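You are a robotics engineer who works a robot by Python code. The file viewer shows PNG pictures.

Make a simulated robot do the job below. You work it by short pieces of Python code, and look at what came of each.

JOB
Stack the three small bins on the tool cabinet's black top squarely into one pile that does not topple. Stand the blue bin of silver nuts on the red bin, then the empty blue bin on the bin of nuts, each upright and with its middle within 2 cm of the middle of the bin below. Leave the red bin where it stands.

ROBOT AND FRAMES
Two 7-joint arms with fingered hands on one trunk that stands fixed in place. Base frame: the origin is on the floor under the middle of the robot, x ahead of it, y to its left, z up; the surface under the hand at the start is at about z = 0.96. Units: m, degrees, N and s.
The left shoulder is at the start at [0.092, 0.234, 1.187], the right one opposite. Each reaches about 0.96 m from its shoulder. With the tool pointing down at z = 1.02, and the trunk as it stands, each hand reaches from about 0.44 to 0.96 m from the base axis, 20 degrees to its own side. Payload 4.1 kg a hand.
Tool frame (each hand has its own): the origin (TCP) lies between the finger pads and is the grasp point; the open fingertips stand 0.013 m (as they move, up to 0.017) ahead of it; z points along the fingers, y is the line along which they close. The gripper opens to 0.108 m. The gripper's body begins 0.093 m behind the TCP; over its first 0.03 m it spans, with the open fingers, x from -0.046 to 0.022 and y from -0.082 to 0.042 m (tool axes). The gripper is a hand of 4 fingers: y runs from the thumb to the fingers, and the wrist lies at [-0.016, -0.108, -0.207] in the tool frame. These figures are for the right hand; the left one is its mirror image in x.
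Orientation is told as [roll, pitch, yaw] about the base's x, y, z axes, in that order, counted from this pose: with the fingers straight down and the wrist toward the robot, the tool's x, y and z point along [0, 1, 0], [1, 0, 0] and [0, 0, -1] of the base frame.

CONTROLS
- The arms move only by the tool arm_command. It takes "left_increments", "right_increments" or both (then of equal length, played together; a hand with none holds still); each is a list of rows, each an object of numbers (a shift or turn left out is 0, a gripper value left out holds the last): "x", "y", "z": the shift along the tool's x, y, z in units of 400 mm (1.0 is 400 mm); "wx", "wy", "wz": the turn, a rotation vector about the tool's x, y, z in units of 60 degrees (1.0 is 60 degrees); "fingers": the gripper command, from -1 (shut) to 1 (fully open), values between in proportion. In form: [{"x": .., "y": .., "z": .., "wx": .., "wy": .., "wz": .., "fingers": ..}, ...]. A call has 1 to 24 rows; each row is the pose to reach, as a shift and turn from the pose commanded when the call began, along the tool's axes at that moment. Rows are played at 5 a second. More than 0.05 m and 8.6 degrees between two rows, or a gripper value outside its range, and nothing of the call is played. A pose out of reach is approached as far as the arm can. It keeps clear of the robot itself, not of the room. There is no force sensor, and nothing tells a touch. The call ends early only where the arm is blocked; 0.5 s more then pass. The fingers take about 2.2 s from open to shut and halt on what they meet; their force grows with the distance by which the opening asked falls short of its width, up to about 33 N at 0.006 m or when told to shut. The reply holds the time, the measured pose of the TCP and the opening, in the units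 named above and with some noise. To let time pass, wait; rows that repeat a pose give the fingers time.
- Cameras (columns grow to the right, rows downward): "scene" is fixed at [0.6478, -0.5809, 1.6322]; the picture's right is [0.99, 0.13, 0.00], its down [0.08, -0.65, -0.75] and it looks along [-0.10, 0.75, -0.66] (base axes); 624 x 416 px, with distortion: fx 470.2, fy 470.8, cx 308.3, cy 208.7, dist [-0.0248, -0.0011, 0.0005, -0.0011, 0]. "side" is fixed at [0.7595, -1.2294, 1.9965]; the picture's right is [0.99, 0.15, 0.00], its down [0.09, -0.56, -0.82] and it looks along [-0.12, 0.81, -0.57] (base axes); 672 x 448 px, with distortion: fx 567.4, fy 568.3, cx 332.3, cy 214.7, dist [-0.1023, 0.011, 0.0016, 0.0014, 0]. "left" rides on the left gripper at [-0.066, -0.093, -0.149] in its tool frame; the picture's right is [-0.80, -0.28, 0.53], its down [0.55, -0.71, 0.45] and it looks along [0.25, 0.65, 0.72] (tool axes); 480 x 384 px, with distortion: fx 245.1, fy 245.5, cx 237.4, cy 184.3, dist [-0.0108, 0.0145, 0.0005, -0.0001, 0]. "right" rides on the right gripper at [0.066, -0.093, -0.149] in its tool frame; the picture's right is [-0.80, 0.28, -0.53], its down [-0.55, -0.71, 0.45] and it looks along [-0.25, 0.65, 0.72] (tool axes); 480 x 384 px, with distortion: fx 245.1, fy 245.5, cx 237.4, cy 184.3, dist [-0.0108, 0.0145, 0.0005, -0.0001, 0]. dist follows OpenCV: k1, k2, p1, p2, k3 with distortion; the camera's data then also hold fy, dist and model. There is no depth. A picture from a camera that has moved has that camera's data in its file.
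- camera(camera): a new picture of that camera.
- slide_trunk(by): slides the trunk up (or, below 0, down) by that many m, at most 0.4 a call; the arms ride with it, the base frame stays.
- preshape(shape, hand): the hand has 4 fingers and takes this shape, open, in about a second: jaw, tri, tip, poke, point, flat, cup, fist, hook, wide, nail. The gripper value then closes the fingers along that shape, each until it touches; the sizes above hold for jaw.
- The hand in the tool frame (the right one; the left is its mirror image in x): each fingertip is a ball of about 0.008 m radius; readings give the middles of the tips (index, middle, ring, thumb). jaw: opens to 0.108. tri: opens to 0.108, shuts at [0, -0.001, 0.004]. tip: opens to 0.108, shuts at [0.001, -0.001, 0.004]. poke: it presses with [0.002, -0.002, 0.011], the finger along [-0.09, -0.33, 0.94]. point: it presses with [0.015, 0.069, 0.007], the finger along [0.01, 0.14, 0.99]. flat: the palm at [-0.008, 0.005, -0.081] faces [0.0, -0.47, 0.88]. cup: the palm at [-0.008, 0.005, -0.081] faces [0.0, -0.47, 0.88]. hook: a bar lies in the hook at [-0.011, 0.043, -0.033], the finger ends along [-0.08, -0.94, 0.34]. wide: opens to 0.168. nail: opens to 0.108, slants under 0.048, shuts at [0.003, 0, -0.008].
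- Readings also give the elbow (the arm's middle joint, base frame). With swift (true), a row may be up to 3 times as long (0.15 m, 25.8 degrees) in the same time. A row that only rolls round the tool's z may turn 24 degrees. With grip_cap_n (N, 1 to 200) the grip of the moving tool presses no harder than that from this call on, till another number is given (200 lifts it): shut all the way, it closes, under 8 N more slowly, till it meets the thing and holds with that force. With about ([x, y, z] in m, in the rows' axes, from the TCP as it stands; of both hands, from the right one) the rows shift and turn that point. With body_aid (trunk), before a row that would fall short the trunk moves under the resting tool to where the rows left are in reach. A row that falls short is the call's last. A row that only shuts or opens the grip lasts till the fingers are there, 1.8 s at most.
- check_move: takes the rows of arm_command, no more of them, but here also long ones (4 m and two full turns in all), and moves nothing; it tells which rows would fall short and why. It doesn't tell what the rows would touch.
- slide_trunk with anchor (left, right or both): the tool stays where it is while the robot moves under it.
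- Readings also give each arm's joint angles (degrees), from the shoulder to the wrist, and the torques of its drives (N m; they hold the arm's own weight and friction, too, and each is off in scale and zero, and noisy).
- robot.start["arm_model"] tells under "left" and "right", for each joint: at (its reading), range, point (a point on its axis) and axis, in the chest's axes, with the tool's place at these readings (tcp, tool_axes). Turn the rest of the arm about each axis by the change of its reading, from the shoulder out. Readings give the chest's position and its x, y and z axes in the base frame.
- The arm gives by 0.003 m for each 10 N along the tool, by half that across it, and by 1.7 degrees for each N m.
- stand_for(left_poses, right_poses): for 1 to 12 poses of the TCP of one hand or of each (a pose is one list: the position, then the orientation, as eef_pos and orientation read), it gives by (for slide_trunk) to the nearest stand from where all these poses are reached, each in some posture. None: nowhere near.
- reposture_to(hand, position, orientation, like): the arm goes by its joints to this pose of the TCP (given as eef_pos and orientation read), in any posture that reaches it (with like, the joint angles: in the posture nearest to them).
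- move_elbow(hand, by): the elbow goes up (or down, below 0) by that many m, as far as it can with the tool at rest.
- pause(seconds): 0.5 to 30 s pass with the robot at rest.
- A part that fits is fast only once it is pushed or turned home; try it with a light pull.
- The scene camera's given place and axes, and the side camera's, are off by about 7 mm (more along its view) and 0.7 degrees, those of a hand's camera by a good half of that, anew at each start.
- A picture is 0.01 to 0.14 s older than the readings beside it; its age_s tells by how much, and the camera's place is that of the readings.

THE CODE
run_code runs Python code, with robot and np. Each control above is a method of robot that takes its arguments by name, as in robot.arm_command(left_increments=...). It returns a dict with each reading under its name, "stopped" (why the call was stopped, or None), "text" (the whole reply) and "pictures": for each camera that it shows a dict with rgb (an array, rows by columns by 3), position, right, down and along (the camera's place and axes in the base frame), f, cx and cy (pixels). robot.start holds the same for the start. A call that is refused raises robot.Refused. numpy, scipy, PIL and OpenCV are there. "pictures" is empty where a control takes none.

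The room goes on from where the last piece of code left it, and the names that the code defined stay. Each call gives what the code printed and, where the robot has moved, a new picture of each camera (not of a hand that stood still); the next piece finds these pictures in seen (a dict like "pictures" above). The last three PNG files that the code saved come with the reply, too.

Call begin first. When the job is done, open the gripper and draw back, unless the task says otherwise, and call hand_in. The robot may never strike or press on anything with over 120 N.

Request:
begin()

```text
The code runs in /workdir/runs/start0.
time: 0.0
left_eef_pos: [0.5917, 0.2459, 1.2729]
left_orientation: [0.0, 0.1, -0.1]
left_grip_width: 0.1074
left_shape: jaw
left_fingertips: [[-0.0087, 0.061, 0.0037], [0.0099, 0.0606, 0.0037], [0.0283, 0.0618, -0.0002], [0.007, -0.0605, 0.0013]]
left_joint angles: [83.6, 66.5, -33.1, 117.1, 81.4, -108.0, 63.3]
left_joint torques: [18.25, 5.63, 6.37, -1.78, -1.41, 0.67, -0.2]
left_elbow: [0.3529, 0.5009, 1.2663]
right_eef_pos: [0.5646, -0.2561, 1.2225]
right_orientation: [0.0, 0.0, 0.0]
right_grip_width: 0.1079
right_shape: jaw
right_fingertips: [[0.0098, 0.0617, 0.0042], [-0.0098, 0.0616, 0.0047], [-0.028, 0.0619, 0.0001], [-0.0059, -0.0612, 0.0019]]
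right_joint angles: [89.2, 78.3, -48.0, 104.6, -94.8, 92.4, -132.8]
right_joint torques: [16.57, 3.86, 7.83, -1.21, -0.07, -0.6, 0.24]
right_elbow: [0.2983, -0.5346, 1.3013]
trunk travel left (down, up): [-0.675, 0.265]
chest position: [0.005, -0.0009, 1.1682]
chest axes: [[1.0, 0.0, -0.0039], [0.0, 1.0, 0.0002], [0.0039, -0.0002, 1.0]]
at 0 s; pictures: scene, right, left, side
```

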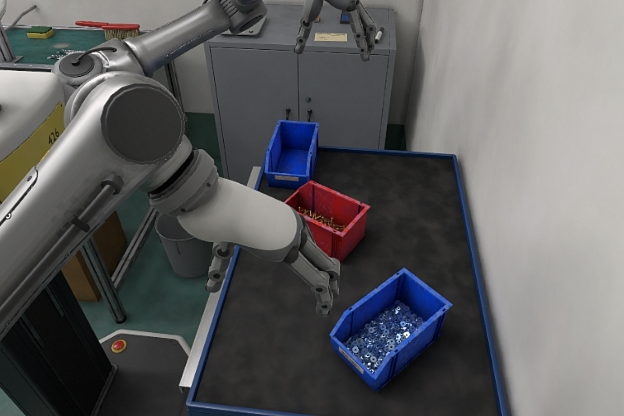

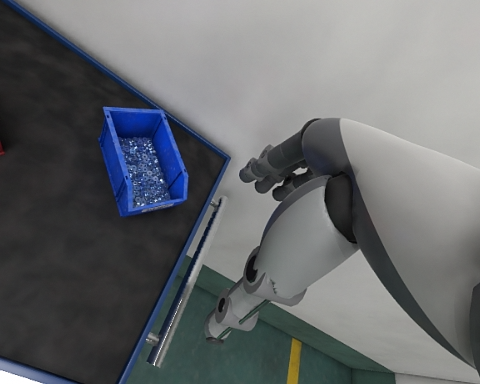

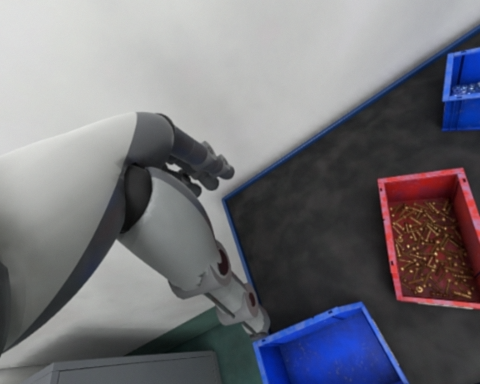

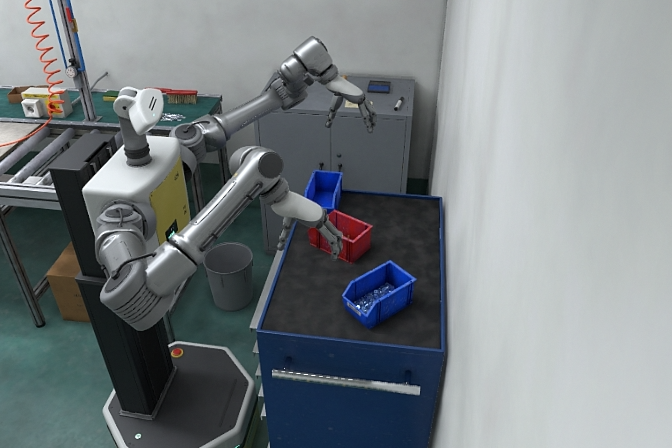

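```python
import cv2, json
from PIL import Image
S=robot.start
print(S.keys())
for k,v in S['pictures'].items():
    print(k,{a:(b if a!='rgb' else b.shape) for a,b in v.items()})
print(S['arm_model'])
def up(p,box,s,name):
    x0,y0,x1,y1=box
    im=Image.fromarray(p['rgb']).crop(box).resize(((x1-x0)*s,(y1-y0)*s),Image.BICUBIC)
    im.save(name)
up(S['pictures']['scene'],(240,100,480,410),4,'a.png')
up(S['pictures']['side'],(260,150,460,360),5,'b.png')
up(S['pictures']['right'],(70,80,230,240),6,'c.png')
```

```text
dict_keys(['stopped', 'text', 'time', 'left_eef_pos', 'left_orientation', 'left_grip_width', 'left_shape', 'left_fingertips', 'left_joint angles', 'left_joint torques', 'left_elbow', 'right_eef_pos', 'right_orientation', 'right_grip_width', 'right_shape', 'right_fingertips', 'right_joint angles', 'right_joint torques', 'right_elbow', 'trunk travel left (down, up)', 'chest position', 'chest axes', 'pictures', 'arm_model'])
scene {'position': array([ 0.6478, -0.5809,  1.6322]), 'right': array([0.992 , 0.1266, 0.    ]), 'down': array([ 0.0834, -0.6531, -0.7527]), 'along': array([-0.0953,  0.7467, -0.6583]), 'f': 470.2, 'cx': 308.3, 'cy': 208.7, 'fy': 470.8, 'dist': array([-0.0248, -0.0011,  0.0005, -0.0011,  0.    ]), 'model': 'radial', 'age_s': 0.118, 'rgb': (416, 624, 3)}
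right {'position': array([ 0.472 , -0.1907,  1.3721]), 'right': array([ 0.2833, -0.7976,  0.5325]), 'down': array([-0.7067, -0.549 , -0.4463]), 'along': array([ 0.6483, -0.2499, -0.7192]), 'f': 245.1, 'cx': 237.4, 'cy': 184.3, 'fy': 245.5, 'dist': array([-0.0108,  0.0145,  0.0005, -0.0001,  0.    ]), 'model': 'radial', 'age_s': 0.106, 'rgb': (384, 480, 3)}
left {'position': array([0.4986, 0.1801, 1.4223]), 'right': array([-0.2844, -0.7978, -0.5316]), 'down': array([-0.7064,  0.5493, -0.4465]), 'along': array([ 0.6482,  0.2485, -0.7197]), 'f': 245.1, 'cx': 237.4, 'cy': 184.3, 'fy': 245.5, 'dist': array([-0.0108,  0.0145,  0.0005, -0.0001,  0.    ]), 'model': 'radial', 'age_s': 0.11, 'rgb': (384, 480, 3)}
side {'position': array([ 0.7595, -1.2294,  1.9965]), 'right': array([0.9887, 0.1501, 0.    ]), 'down': array([ 0.085 , -0.5598, -0.8242]), 'along': array([-0.1237,  0.8149, -0.5662]), 'f': 567.4, 'cx': 332.3, 'cy': 214.7, 'fy': 568.3, 'dist': array([-0.1023,  0.011 ,  0.0016,  0.0014,  0.    ]), 'model': 'radial', 'age_s': 0.1, 'rgb': (448, 672, 3)}
{'left': {'at': [83.59, 66.54, -33.07, 117.15, 81.38, -108.01, 63.29], 'range': [[-66.0, 170.0], [-23.0, 147.0], [-147.0, 147.0], [2.0, 144.0], [-164.0, 164.0], [-115.0, 115.0], [-172.0, 172.0]], 'point': [[0.0654, 0.1659, 0.0005], [0.087, 0.2338, 0.0191], [0.1612, 0.3195, 0.0371], [0.3504, 0.5015, 0.0997], [0.3918, 0.4245, 0.1668], [0.4722, 0.2631, 0.3156], [0.5056, 0.2631, 0.2719]], 'axis': [[0.0012, -0.9554, -0.2953], [0.1079, -0.2935, 0.9499], [-0.6467, -0.7464, -0.1572], [0.5739, -0.3404, -0.7449], [-0.152, 0.8495, -0.5053], [-0.7096, -0.4496, -0.5425], [-0.6073, -0.0001, 0.7945]], 'slides': [False, False, False, False, False, False, False], 'tcp': [0.5819, 0.2469, 0.1094], 'tool_axes': [[-0.0002, 1.0, 0.0], [1.0, 0.0002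, 0.0069], [0.0069, 0.0, -1.0]]}, 'right': {'at': [89.16, 78.25, -48.02, 104.57, -94.81, 92.35, -132.85], 'range': [[-66.0, 170.0], [-23.0, 147.0], [-147.0, 147.0], [2.0, 144.0], [-164.0, 164.0], [-115.0, 115.0], [-172.0, 172.0]], 'point': [[0.0654, -0.1655, 0.0006], [0.0871, -0.2327, 0.0212], [0.1425, -0.329, 0.0503], [0.2927, -0.5366, 0.1349], [0.3671, -0.4806, 0.1939], [0.4449, -0.2719, 0.2649], [0.4783, -0.2719, 0.2211]], 'axis': [[-0.0012, -0.9553, 0.2957], [-0.011, -0.2957, -0.9552], [0.4828, -0.8382, 0.2539], [-0.5776, -0.0868, 0.8117], [0.5157, 0.732, 0.4452], [-0.5822, 0.6806, -0.4447], [0.6069, -0.0002, -0.7948]], 'slides': [False, False, False, False, False, False, False], 'tcp': [0.5545, -0.2558, 0.0586], 'tool_axes': [[0.0008, 1.0, 0.0003], [1.0, -0.0008, 0.0064], [0.0064, 0.0003, -1.0]]}}
at 0 s; pictures: a.png, b.png, c.png
```

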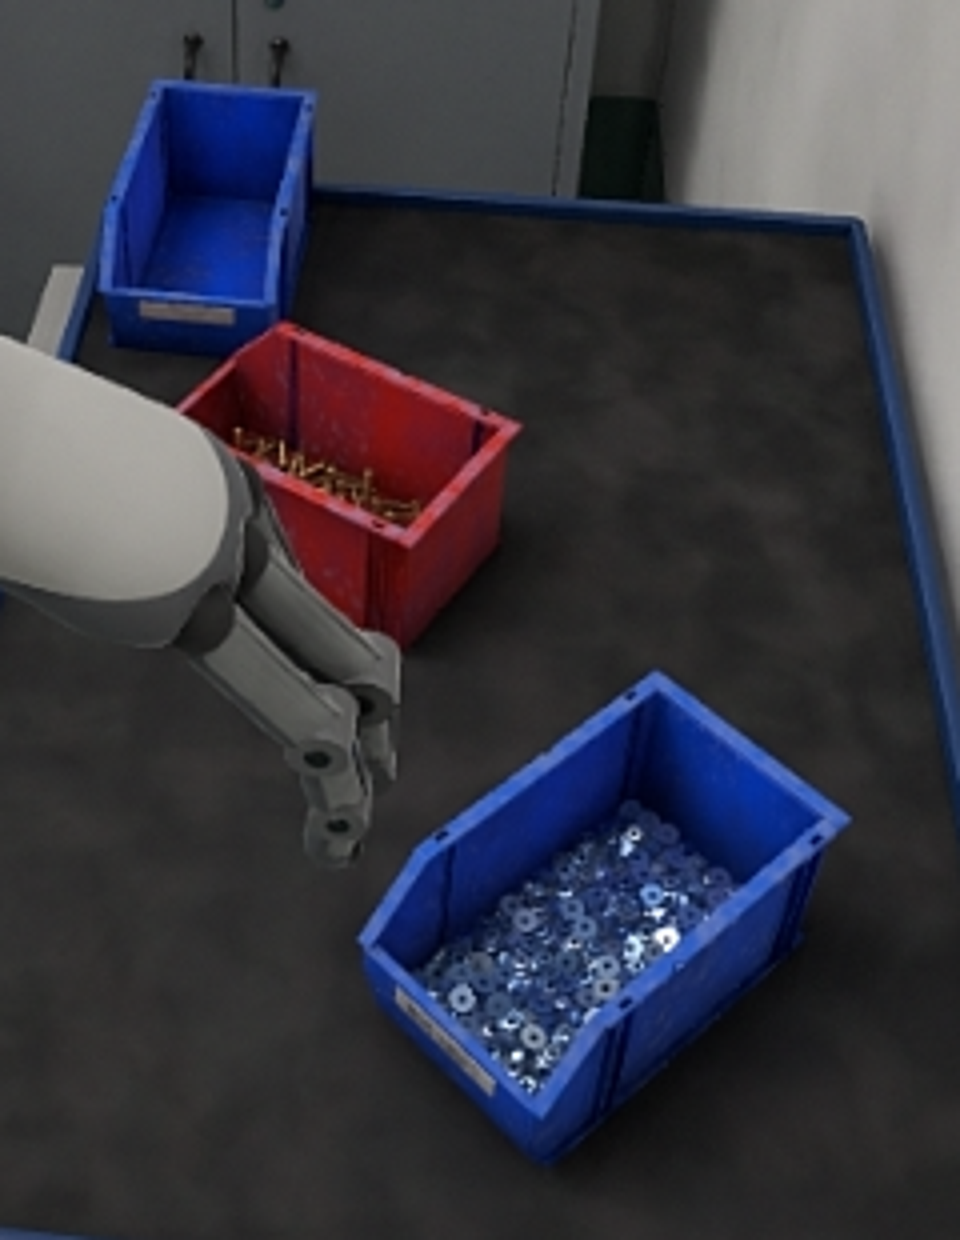

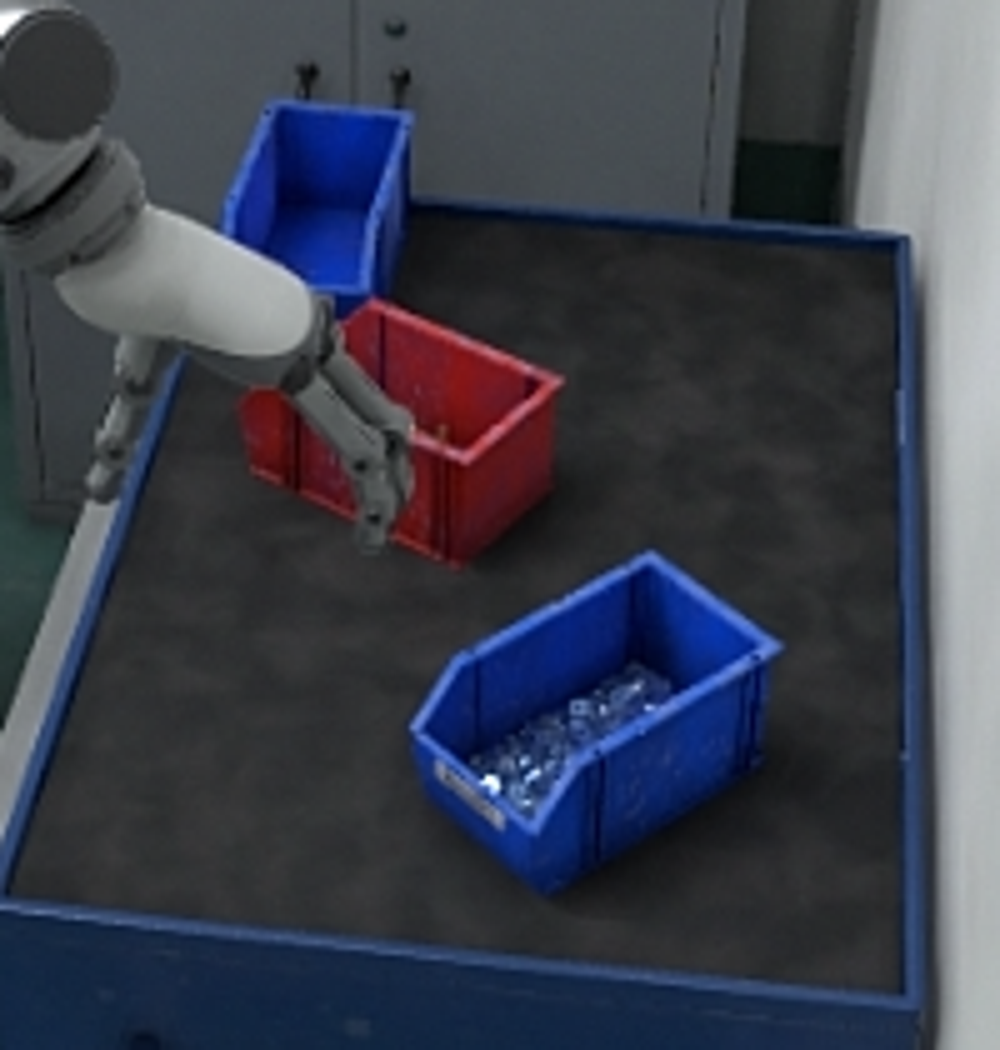

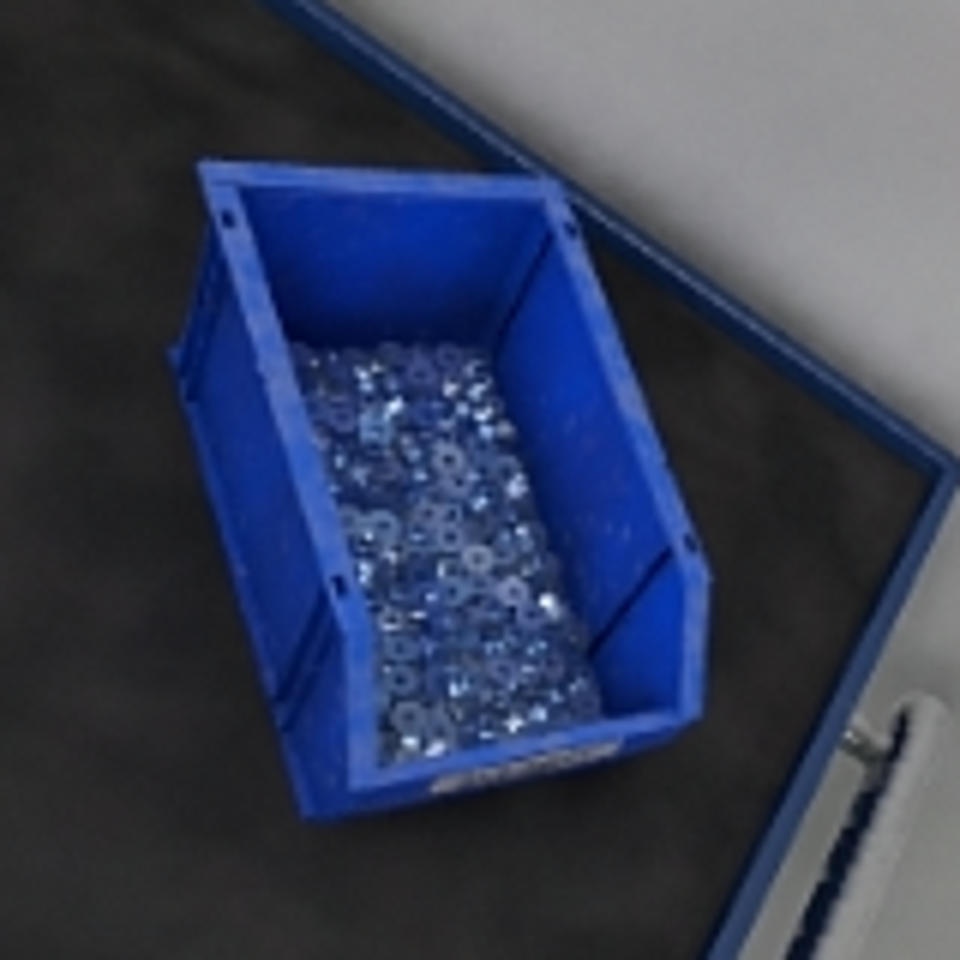

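```python
from scipy.spatial.transform import Rotation as Rot
from scipy.optimize import least_squares
np.set_printoptions(precision=4,suppress=True,linewidth=160)
def Kof(p): return np.array([[p['f'],0,p['cx']],[0,p.get('fy',p['f']),p['cy']],[0,0,1]])
def Rof(p):
    M=np.array([p['right'],p['down'],p['along']]).T
    u,s,vt=np.linalg.svd(M); return u@vt
def ray(p,uv):
    n=cv2.undistortPoints(np.array([[uv]],float),Kof(p),np.array(p['dist'],float))[0,0]
    d=Rof(p)@np.array([n[0],n[1],1]); return np.array(p['position']),d/np.linalg.norm(d)
def proj(p,X):
    X=np.atleast_2d(np.array(X,float)); Xc=(X-p['position'])@Rof(p)
    return cv2.projectPoints(Xc,np.zeros(3),np.zeros(3),Kof(p),np.array(p['dist'],float))[0][:,0]
def tri(obs):
    A=np.zeros((3,3));b=np.zeros(3);rs=[]
    for p,uv in obs:
        o,d=ray(p,uv);M=np.eye(3)-np.outer(d,d);A+=M;b+=M@o;rs.append((o,M))
    X=np.linalg.solve(A,b);return X,[np.linalg.norm(M@(X-o)) for o,M in rs]
def onz(p,uv,z):
    o,d=ray(p,uv);return o+d*(z-o[2])/d[2]
def cp(uv,off,s): return ((uv[0]+.5)/s-.5+off[0],(uv[1]+.5)/s-.5+off[1])
P0=S['pictures']
sc=dict(A=(655,671),B=(851,820),C=(420,846),D=(612,1018),E=(360,940),F=(541,1118),G=(545,1163),H=(803,940))
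sd=dict(A=(650,550),B=(785,648),C=(458,655),D=(585,757),E=(411,728),F=(534,833),G=(548,895),H=(764,762))
rt=dict(A=(198,160),B=(556,178),C=(345,625),D=(711,578),E=(352,787),F=(702,716))
N={}
for k in sc:
    obs=[(P0['scene'],cp(sc[k],(240,100),4)),(P0['side'],cp(sd[k],(260,150),5))]
    if k in rt: obs.append((P0['right'],cp(rt[k],(70,80),6)))
    N[k],e=tri(obs);print(k,N[k],np.array(e))
for a,b in ['AB','CD','EF','AC','BD','AE','BF','GH']: print(a,b,np.linalg.norm((N[a]-N[b])[:2]))
up(P0['left'],(240,150,480,384),4,'a.png')
```

```text
A [ 0.7348 -0.056   1.0556] [0.0038 0.0016 0.0021]
B [ 0.8079 -0.119   1.0515] [0.0037 0.002  0.0018]
C [ 0.6456 -0.153   1.055 ] [0.0033 0.0021 0.0012]
D [ 0.7154 -0.217   1.0541] [0.0044 0.0021 0.0023]
E [ 0.6262 -0.1743  1.0228] [0.0029 0.0033 0.0007]
F [ 0.6952 -0.2383  1.0222] [0.0033 0.0035 0.0005]
G [ 0.7022 -0.2199  0.9603] [0.0026 0.0026]
H [ 0.8053 -0.1142  0.9679] [0.0027 0.0027]
A B 0.09652679688244943
C D 0.09464088362109604
E F 0.09408858952213857
A C 0.13172954000906928
B D 0.13472158935128184
A E 0.16055110449568144
B F 0.1640858330684153
G H 0.14763218502757983
at 0 s; pictures: a.png
```

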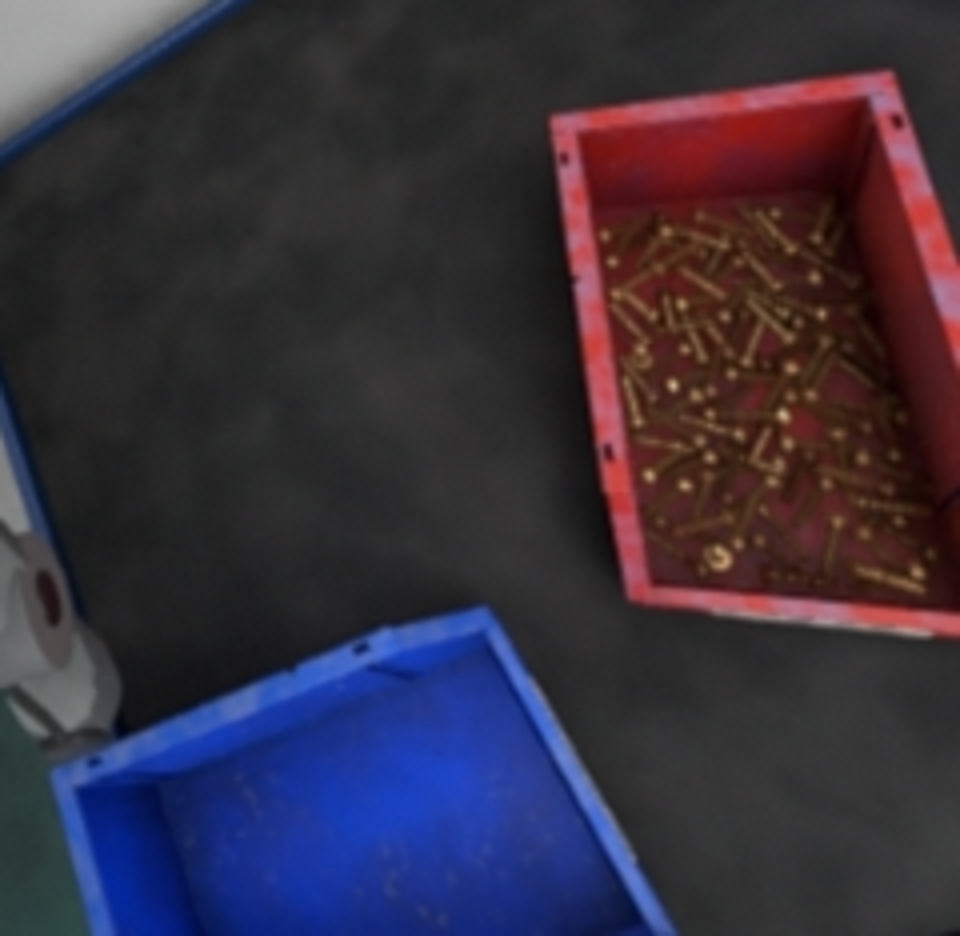

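```python
zt=1.054
for k,uv in dict(A=(523,426),B=(408,546),C=(283,322)).items(): print('red scene',k,onz(P0['scene'],cp(uv,(240,100),4),zt))
for k,uv in dict(A=(566,381),B=(463,463),C=(371,297)).items(): print('red side',k,onz(P0['side'],cp(uv,(260,150),5),zt))
for k,uv in dict(A=(550,116),B=(893,70),C=(603,490)).items(): print('red left',k,onz(P0['left'],cp(uv,(240,150),4),zt))
for k,uv in dict(A=(152,81),B=(319,91),C=(103,207),D=(291,222)).items(): print('emp scene',k,onz(P0['scene'],cp(uv,(240,100),4),zt))
for k,uv in dict(B=(52,768),D=(385,626)).items(): print('emp left',k,onz(P0['left'],cp(uv,(240,150),4),zt))
for uv in [(455,155),(187,403),(255,145)]: print('table',onz(P0['scene'],uv,0.972))
R0=np.array([[0,1,0],[1,0,0],[0,0,-1]],float).T
def RofE(rpy): return Rot.from_euler('xyz',rpy,degrees=True).as_matrix()@R0
def EofR(R): return Rot.from_matrix(R@R0.T).as_euler('xyz',degrees=True)
for nm,kw in [('L nuts',dict(left_poses=[[0.72,-0.145,1.02,0,0,-43],[0.72,-0.145,1.18,0,0,-43]])),
 ('L place',dict(left_poses=[[0.6,0.1,1.11,0,0,-120],[0.6,0.1,1.2,0,0,-120],[0.6,0.1,1.3,0,0,-120]])),
 ('L emp',dict(left_poses=[[0.5,0.3,1.02,0,0,5],[0.5,0.3,1.28,0,0,5]])),
 ('R nuts',dict(right_poses=[[0.72,-0.145,1.02,0,0,137],[0.72,-0.145,1.18,0,0,137]])),
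 ('R place',dict(right_poses=[[0.6,0.1,1.11,0,0,60],[0.6,0.1,1.2,0,0,60]]))]:
    try: print(nm,robot.stand_for(**kw)['text'])
    except Exception as e: print(nm,e)
```

```text
red scene A [0.679 0.097 1.054]
red scene B [0.6312 0.01   1.054 ]
red scene C [0.5572 0.1617 1.054 ]
red side A [0.6762 0.0892 1.054 ]
red side B [0.6274 0.0038 1.054 ]
red side C [0.5535 0.1573 1.054 ]
red left A [0.6812 0.1001 1.054 ]
red left B [0.6352 0.0163 1.054 ]
red left C [0.5647 0.1638 1.054 ]
emp scene A [0.4509 0.3844 1.054 ]
emp scene B [0.5509 0.3857 1.054 ]
emp scene C [0.4478 0.2504 1.054 ]
emp scene D [0.5507 0.2492 1.054 ]
emp left B [0.5615 0.3754 1.054 ]
emp left D [0.5569 0.244  1.054 ]
table [0.8854 0.4128 0.972 ]
table [ 0.4317 -0.2795  0.972 ]
table [0.3879 0.3929 0.972 ]
L nuts by: 0.1
L place by: 0.2
L emp by: 0.0
R nuts by: None
R place by: 0.0
at 0 s; pictures: scene, side
```

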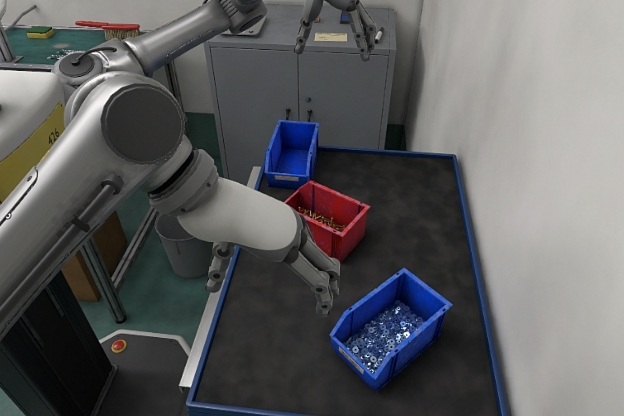

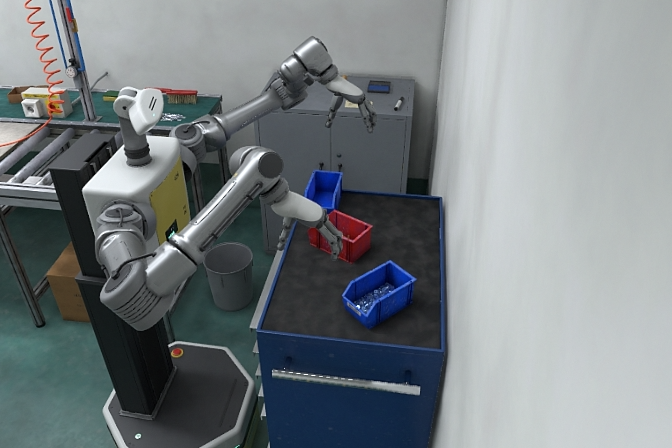

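```python
AM=S['arm_model']
last=dict(S)
def fk(hand,q,chest=None,axes=None,pts=False):
    m=AM[hand]; chest=np.array(last['chest position'] if chest is None else chest); C=np.array(last['chest axes'] if axes is None else axes).T
    Rm=np.eye(3);t=np.zeros(3);P=[]
    for i in range(7):
        a=np.array(m['axis'][i]);a/=np.linalg.norm(a);p=np.array(m['point'][i])
        P.append(chest+C@(Rm@p+t))
        Ri=Rot.from_rotvec(a*np.radians(q[i]-m['at'][i])).as_matrix()
        t=Rm@(p-Ri@p)+t;Rm=Rm@Ri
    pos=chest+C@(Rm@np.array(m['tcp'])+t);Rt=C@Rm@np.array(m['tool_axes']).T
    return (pos,Rt,np.array(P)) if pts else (pos,Rt)
def ik(hand,pos,R,q0,chest=None,w=0.0005):
    lo,hi=np.array(AM[hand]['range']).T
    q0=np.clip(q0,lo+1,hi-1)
    def f(q):
        p,Rt=fk(hand,q,chest)
        return np.r_[(p-pos)*10,Rot.from_matrix(Rt@R.T).as_rotvec(),w*np.radians(q-q0)]
    r=least_squares(f,q0,bounds=(lo,hi));return r.x,np.linalg.norm(r.fun[:6])
print(fk('left',S['left_joint angles']))
def pose(hand): return np.array(last[hand+'_eef_pos']),RofE(last[hand+'_orientation'])
def rows_for(p0,Ra,wps,step=0.02,astep=4.0,ease=True):
    rows=[];pp,Rp=p0,Ra
    for p1,R1 in wps:
        p1=np.array(p1,float);rv=Rot.from_matrix(R1@Rp.T).as_rotvec()
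        k=1.5 if ease else 1
        n=max(1,int(np.ceil(k*max(np.linalg.norm(p1-pp)/step,np.degrees(np.linalg.norm(rv))/astep))))
        for i in range(1,n+1):
            s=i/n
            if ease: s=s*s*(3-2*s)
            rows.append((pp+(p1-pp)*s,Rot.from_rotvec(rv*s).as_matrix()@Rp))
        pp,Rp=p1,R1
    return rows
def rel(p0,Ra,p,R):
    d=Ra.T@(p-p0)/0.4;w=np.degrees(Rot.from_matrix(Ra.T@R).as_rotvec())/60
    return dict(x=float(d[0]),y=float(d[1]),z=float(d[2]),wx=float(w[0]),wy=float(w[1]),wz=float(w[2]))
def chk(hand,wps):
    p0,Ra=pose(hand)
    rows=[rel(p0,Ra,np.array(p,float),R) for p,R in wps]
    return robot.check_move(**{hand+'_increments':rows})['text']
for dz in [0,0.1,0.2,0.26]:
    ch=np.array(S['chest position'])+[0,0,dz]
    q=np.array(S['left_joint angles']);print('dz',dz)
    for p,y in [([0.72,-0.145,1.2],-43),([0.72,-0.145,1.02],-43),([0.72,-0.145,1.18],-43),([0.65,-0.03,1.18],-80),([0.584,0.092,1.18],-118.5),([0.584,0.092,1.11],-118.5),([0.584,0.092,1.3],-118.5)]:
        q,e=ik('left',np.array(p),RofE([0,0,y]),q,ch);print(p,y,q.round(0),round(e,4),fk('left',q,ch,pts=True)[2][3])
```

```text
(array([0.5875, 0.2457, 1.2752]), array([[-0.0001,  1.    ,  0.0021],
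       [ 1.    ,  0.0001, -0.0003],
       [-0.0003,  0.0021, -1.    ]]))
dz 0
[0.72, -0.145, 1.2] -43 [ 98.  18. -50.  68.  72. -81.  26.] 0.0 [0.4682 0.1899 1.2575]
[0.72, -0.145, 1.02] -43 [ 81.  17. -58.  79.  60. -71.  32.] 0.0 [0.4731 0.2204 1.1398]
[0.72, -0.145, 1.18] -43 [ 96.  18. -50.  70.  71. -80.  27.] 0.0 [0.4711 0.1943 1.2418]
[0.65, -0.03, 1.18] -80 [ 85.  31. -36.  87.  92. -89.  -7.] 0.0 [0.4687 0.3072 1.2009]
[0.584, 0.092, 1.18] -118.5 [  78.   38.  -24.   90.  116. -110.  -38.] 0.0 [0.4518 0.3671 1.1785]
[0.584, 0.092, 1.11] -118.5 [  71.   38.  -26.   95.  112. -106.  -41.] 0.0 [0.4426 0.3798 1.1301]
[0.584, 0.092, 1.3] -118.5 [  94.   39.  -26.   75.  122. -115.  -38.] 0.0 [0.4501 0.3398 1.2788]
dz 0.1
[0.72, -0.145, 1.2] -43 [ 89.  18. -55.  76.  66. -75.  30.] 0.0 [0.4758 0.2128 1.2933]
[0.72, -0.145, 1.02] -43 [ 74.  16. -63.  77.  54. -63.  33.] 0.0 [0.4624 0.2233 1.1849]
[0.72, -0.145, 1.18] -43 [ 87.  18. -56.  77.  65. -74.  31.] 0.0 [0.4758 0.2151 1.2792]
[0.65, -0.03, 1.18] -80 [ 76.  33. -43.  94.  88. -81.  -8.] 0.0 [0.461  0.3312 1.2446]
[0.584, 0.092, 1.18] -118.5 [  70.   41.  -31.   97.  112. -101.  -44.] 0.0 [0.4354 0.3951 1.2274]
[0.584, 0.092, 1.11] -118.5 [ 63.  40. -34.  99. 107. -98. -48.] 0.0 [0.4229 0.4017 1.1858]
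[0.584, 0.092, 1.3] -118.5 [  82.   41.  -28.   88.  120. -107.  -40.] 0.0 [0.4488 0.3736 1.3078]
dz 0.2
[0.72, -0.145, 1.2] -43 [ 81.  18. -60.  79.  59. -68.  33.] 0.0 [0.4723 0.2238 1.3335]
[0.72, -0.145, 1.02] -43 [ 68.  12. -68.  70.  48. -54.  32.] 0.0 [0.4453 0.2137 1.2355]
[0.72, -0.145, 1.18] -43 [ 79.  17. -61.  79.  58. -67.  33.] 0.0 [0.4705 0.2244 1.3214]
[0.65, -0.03, 1.18] -80 [ 69.  33. -50.  96.  84. -72. -10.] 0.0 [0.4487 0.346  1.2982]
[0.584, 0.092, 1.18] -118.5 [ 63.  42. -40.  99. 108. -92. -51.] 0.0 [0.4178 0.4136 1.2899]
[0.584, 0.092, 1.11] -118.5 [ 58.  41. -43.  99. 103. -88. -55.] 0.0 [0.4059 0.4132 1.2536]
[0.584, 0.092, 1.3] -118.5 [ 74.  44. -36.  96. 117. -98. -45.] 0.0 [0.435  0.4042 1.3614]
dz 0.26
[0.72, -0.145, 1.2] -43 [ 76.  16. -63.  78.  55. -64.  33.] 0.0 [0.4662 0.2251 1.3598]
[0.72, -0.145, 1.02] -43 [ 64.   9. -71.  64.  46. -48.  30.] 0.0 [0.4323 0.1999 1.2695]
[0.72, -0.145, 1.18] -43 [ 75.  16. -64.  77.  54. -62.  33.] 0.0 [0.4636 0.2247 1.3491]
[0.65, -0.03, 1.18] -80 [ 66.  33. -55.  95.  81. -66. -12.] 0.0 [0.441  0.3496 1.3341]
[0.584, 0.092, 1.18] -118.5 [ 60.  42. -45.  99. 105. -86. -55.] 0.0 [0.4094 0.4187 1.3315]
[0.584, 0.092, 1.11] -118.5 [ 56.  40. -49.  96. 101. -83. -60.] 0.0 [0.3987 0.4135 1.2972]
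[0.584, 0.092, 1.3] -118.5 [ 70.  45. -41.  98. 115. -92. -49.] 0.0 [0.4263 0.4166 1.3989]
at 0 s; pictures: none, as the robot has not moved
```

```python
def upd(r):
    global last
    for k,v in r.items():
        if k not in('pictures',): last[k]=v
    if r.get('stopped'): print('STOPPED',r['stopped'],r['text'])
    return r
cmd={}
def go(hand,wps,step=0.03,astep=6.0,fingers=None,ease=True,usecmd=True,**kw):
    p0,Ra=cmd[hand] if (usecmd and hand in cmd) else pose(hand)
    rows=rows_for(p0,Ra,wps,step,astep,ease)
    for i in range(0,len(rows),24):
        ch=rows[i:i+24];rr=[rel(p0,Ra,p,R) for p,R in ch]
        if fingers is not None:
            for x in rr:x['fingers']=fingers
        r=upd(robot.arm_command(**{hand+'_increments':rr},**kw))
        if r.get('stopped'):
            cmd.pop(hand,None);return r
        p0,Ra=ch[-1];cmd[hand]=(p0,Ra)
    pm,Rm=pose(hand)
    print(hand,'at',pm,np.array(last[hand+'_orientation']),'err mm',((pm-p0)*1000).round(1),'deg',np.degrees(Rot.from_matrix(Rm@Ra.T).as_rotvec()).round(2),'w',last[hand+'_grip_width'],'t',last['time'])
    return r
V={}
def snap(cam,name):
    r=robot.camera(camera=cam);upd(r);p=dict(r['pictures'][cam]);p['cam']=cam
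    if cam in('left','right'): p['tcp']=pose(cam)
    V[name]=p;return p
for k,v in P0.items():
    p=dict(v);p['cam']=k
    if k in('left','right'): p['tcp']=(np.array(S[k+'_eef_pos']),RofE(S[k+'_orientation']))
    V['0'+k]=p
r=upd(robot.slide_trunk(by=0.2));print(r['text'])
print(chk('right',[([0.55,-0.27,1.3],RofE([0,0,30])),([0.52,-0.2,1.22],RofE([0,0,50]))]))
print(chk('left',[([0.58,0.25,1.35],RofE([0,0,0])),([0.56,0.25,1.2],RofE([0,0,0]))]))
```

```text
time: 3.1
left_eef_pos: [0.5934, 0.2466, 1.4718]
left_orientation: [0.0, 0.2, -0.1]
left_grip_width: 0.1074
left_shape: jaw
left_fingertips: [[-0.0087, 0.061, 0.0037], [0.0099, 0.0606, 0.0037], [0.0283, 0.0618, -0.0002], [0.007, -0.0605, 0.0013]]
left_joint angles: [83.7, 66.6, -33.1, 117.1, 81.5, -108.1, 63.3]
left_joint torques: [18.67, 6.0, 6.76, -1.41, -1.34, 0.53, -0.15]
left_elbow: [0.3554, 0.5004, 1.4635]
right_eef_pos: [0.5657, -0.2561, 1.4216]
right_orientation: [0.0, 0.1, -0.1]
right_grip_width: 0.1079
right_shape: jaw
right_fingertips: [[0.0098, 0.0617, 0.0042], [-0.0098, 0.0616, 0.0047], [-0.028, 0.0619, 0.0001], [-0.0059, -0.0612, 0.0019]]
right_joint angles: [89.2, 78.2, -47.9, 104.4, -94.8, 92.5, -132.9]
right_joint torques: [17.36, 3.95, 7.4, -1.02, 0.01, -0.59, 0.24]
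right_elbow: [0.2998, -0.5369, 1.5018]
trunk travel left (down, up): [-0.875, 0.065]
chest position: [0.0066, -0.0001, 1.3674]
chest axes: [[1.0, 0.0, -0.0043], [0.0, 1.0, 0.0002], [0.0043, -0.0002, 1.0]]
right hand would fall short: row 2 (row 2: joint 7 at its end (1 is at the shoulder); short by 0.049 m and 9.0 degrees; another posture of the arm reaches the last pose; with body_aid the robot looks for a place from which the rows are in reach)
right fingertips at the last pose, as now bent (base frame): [[0.55, -0.147, 1.217], [0.565, -0.159, 1.217], [0.579, -0.17, 1.221], [0.484, -0.251, 1.219]]
every row is in reach
left fingertips at the last pose, as now bent (base frame): [[0.619, 0.241, 1.198], [0.619, 0.26, 1.198], [0.62, 0.278, 1.202], [0.497, 0.257, 1.199]]
at 3 s; pictures: scene, right, left, side
```

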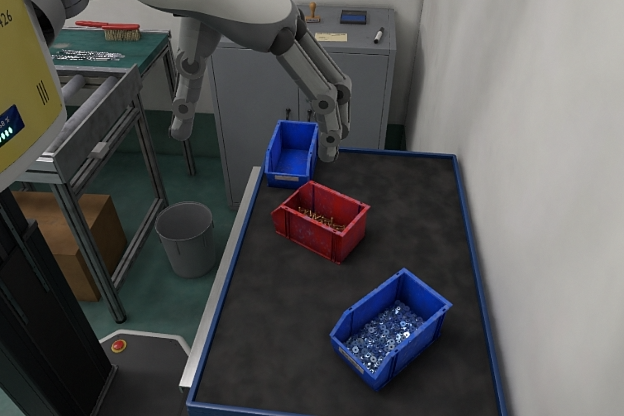

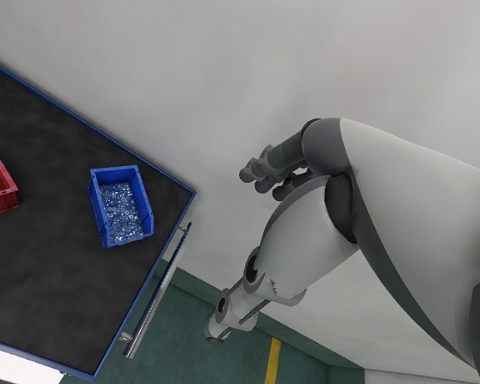

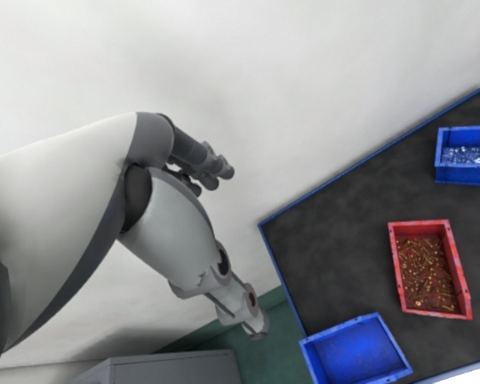

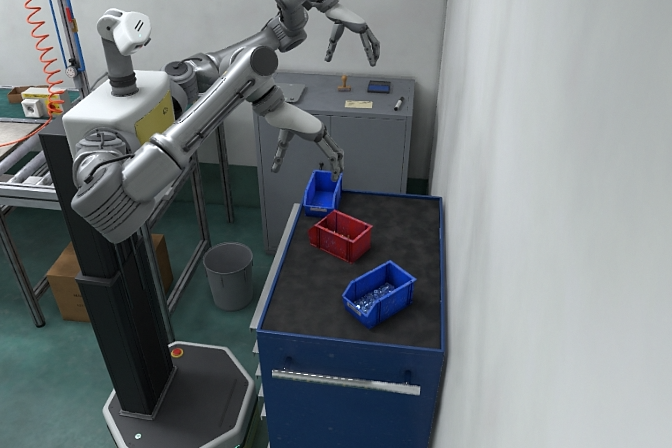

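```python
for k,v in seen.items():
    p=dict(v);p['cam']=k
    if k in('left','right'): p['tcp']=pose(k)
    V['1'+k]=p
print(chk('right',[([0.42,-0.45,1.35],RofE([0,0,0]))]))
go('right',[([0.42,-0.45,1.35],RofE([0,0,0]))])
r=upd(robot.preshape(shape='wide',hand='left'));print(r['left_grip_width'],r['left_fingertips'])
for f in [0.6,0.3,0.15,0.0,-0.15,1.0]:
    r=upd(robot.arm_command(left_increments=[dict(fingers=f)]*2));print(f,r['left_grip_width'],r['left_fingertips'])
print(chk('left',[([0.5,0.36,1.3],RofE([0,0,0])),([0.5,0.36,1.17],RofE([0,0,0]))]))
```

```text
every row is in reach
right fingertips at the last pose, as now bent (base frame): [[0.478, -0.441, 1.347], [0.479, -0.46, 1.347], [0.479, -0.478, 1.351], [0.356, -0.457, 1.349]]
right at [ 0.4156 -0.4505  1.3509] [0.1 0.  0. ] err mm [-4.4 -0.5  0.9] deg [ 0.1  0.  -0. ] w 0.1079 t 6.9
0.1665 [[-0.0086, 0.0912, -0.0185], [0.0101, 0.0888, -0.0162], [0.0284, 0.0878, -0.0189], [0.0105, -0.0889, -0.0151]]
0.6 0.135 [[-0.0081, 0.0749, -0.0036], [0.01, 0.0746, -0.0042], [0.0277, 0.0747, -0.0079], [0.0094, -0.0745, -0.005]]
0.3 0.109 [[-0.0093, 0.0622, 0.0043], [0.01, 0.0622, 0.0037], [0.0276, 0.0627, 0.0002], [0.0082, -0.0619, 0.0018]]
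0.15 0.0944 [[-0.0078, 0.0501, 0.0054], [0.0099, 0.0529, 0.0033], [0.0271, 0.0574, -0.0002], [0.0052, -0.046, 0.0036]]
0.0 0.0837 [[-0.0073, 0.0494, 0.0045], [0.0106, 0.0502, 0.0037], [0.0271, 0.0499, -0.0003], [0.0068, -0.0495, 0.0027]]
-0.15 0.0714 [[-0.0074, 0.0432, 0.004], [0.0095, 0.0442, 0.0037], [0.0272, 0.0436, -0.0002], [0.0055, -0.0428, 0.0034]]
1.0 0.1665 [[-0.0098, 0.091, -0.0201], [0.0101, 0.092, -0.018], [0.0276, 0.0918, -0.0231], [0.0097, -0.0898, -0.0173]]
every row is in reach
left fingertips at the last pose, as now bent (base frame): [[0.591, 0.351, 1.19], [0.591, 0.37, 1.189], [0.591, 0.388, 1.194], [0.409, 0.37, 1.188]]
at 17 s; pictures: scene, right, left, side
```

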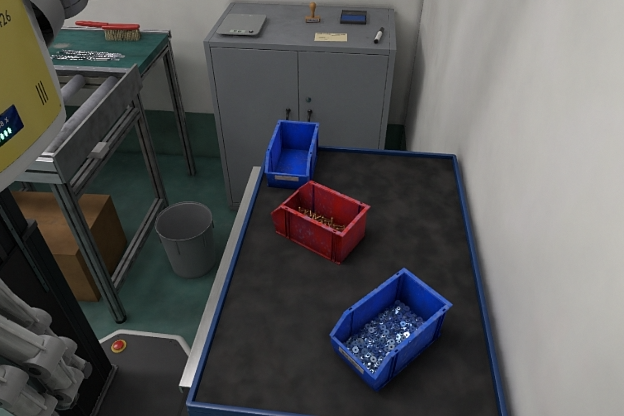

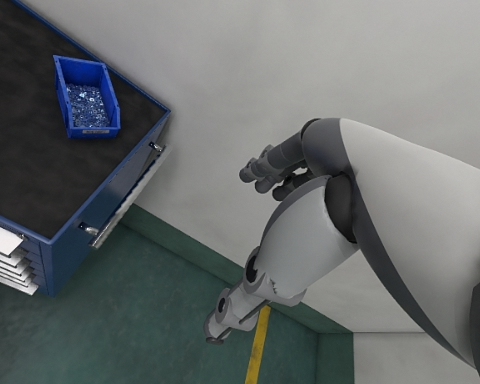

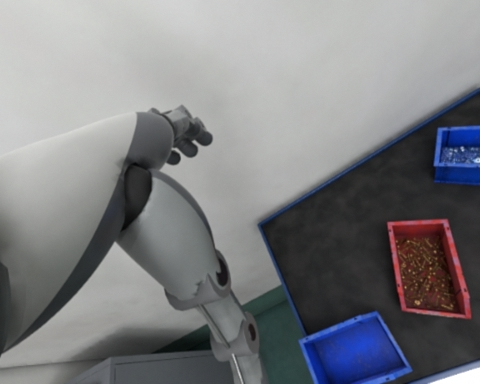

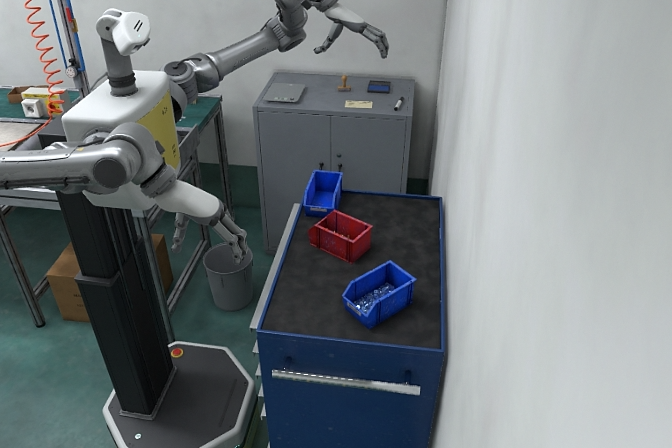

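```python
print(last['chest position'],last['chest axes'])
def mv(hand,p,rpy,fix=True,via=[],**kw):
    R=RofE(rpy) if np.shape(rpy)==(3,) else rpy
    r=go(hand,list(via)+[(p,R)],usecmd=False,**kw)
    if fix and not r.get('stopped'):
        pm,Rm=pose(hand)
        if 0.0007<np.linalg.norm(pm-p)<0.012:
            r=go(hand,[(p,R)],usecmd=False,step=0.004)
    return r
def viewpose(target,yaw,z,dx=0.066,dy=-0.02):
    R=RofE([0,0,yaw]);p=np.array([target[0],target[1],z])+R@np.array([dx,dy,0]);return p
mv('left',viewpose([0.503,0.31],0,1.16),[0,0,0],fix=False);p=snap('left','e1')
mv('left',viewpose([0.584,0.092],-20,1.16),[0,0,-20],fix=False);p=snap('left','r1')
mv('left',viewpose([0.584,0.092],-70,1.16),[0,0,-70],fix=False);p=snap('left','r2')
print(last['left_joint angles'],last['left_elbow'])
for n in['e1','r1','r2']: up(V[n],(160,64,480,384),3,n+'.png')
```

```text
[0.0031, -0.001, 1.3673] [[1.0, 0.0, -0.0027], [0.0, 1.0, 0.0007], [0.0027, -0.0007, 1.0]]
left at [0.4822 0.373  1.1602] [0.  0.  0.2] err mm [-0.8 -3.   0.2] deg [-0.  -0.   0.2] w 0.1669 t 21.5
left at [0.5873 0.1622 1.1609] [ -0.1   0.  -20. ] err mm [-0.5  1.3  0.9] deg [-0.09  0.03 -0.  ] w 0.1669 t 24.4
left at [0.6398 0.1356 1.1616] [  0.1   0.2 -69.8] err mm [0.6 2.2 1.6] deg [ 0.22 -0.03  0.2 ] w 0.1669 t 27.6
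[49.2, 41.1, -27.4, 108.4, 77.0, -85.4, -11.2] [0.3748, 0.4329, 1.2175]
at 28 s; pictures: scene, left, side, e1.png, r1.png, r2.png
```

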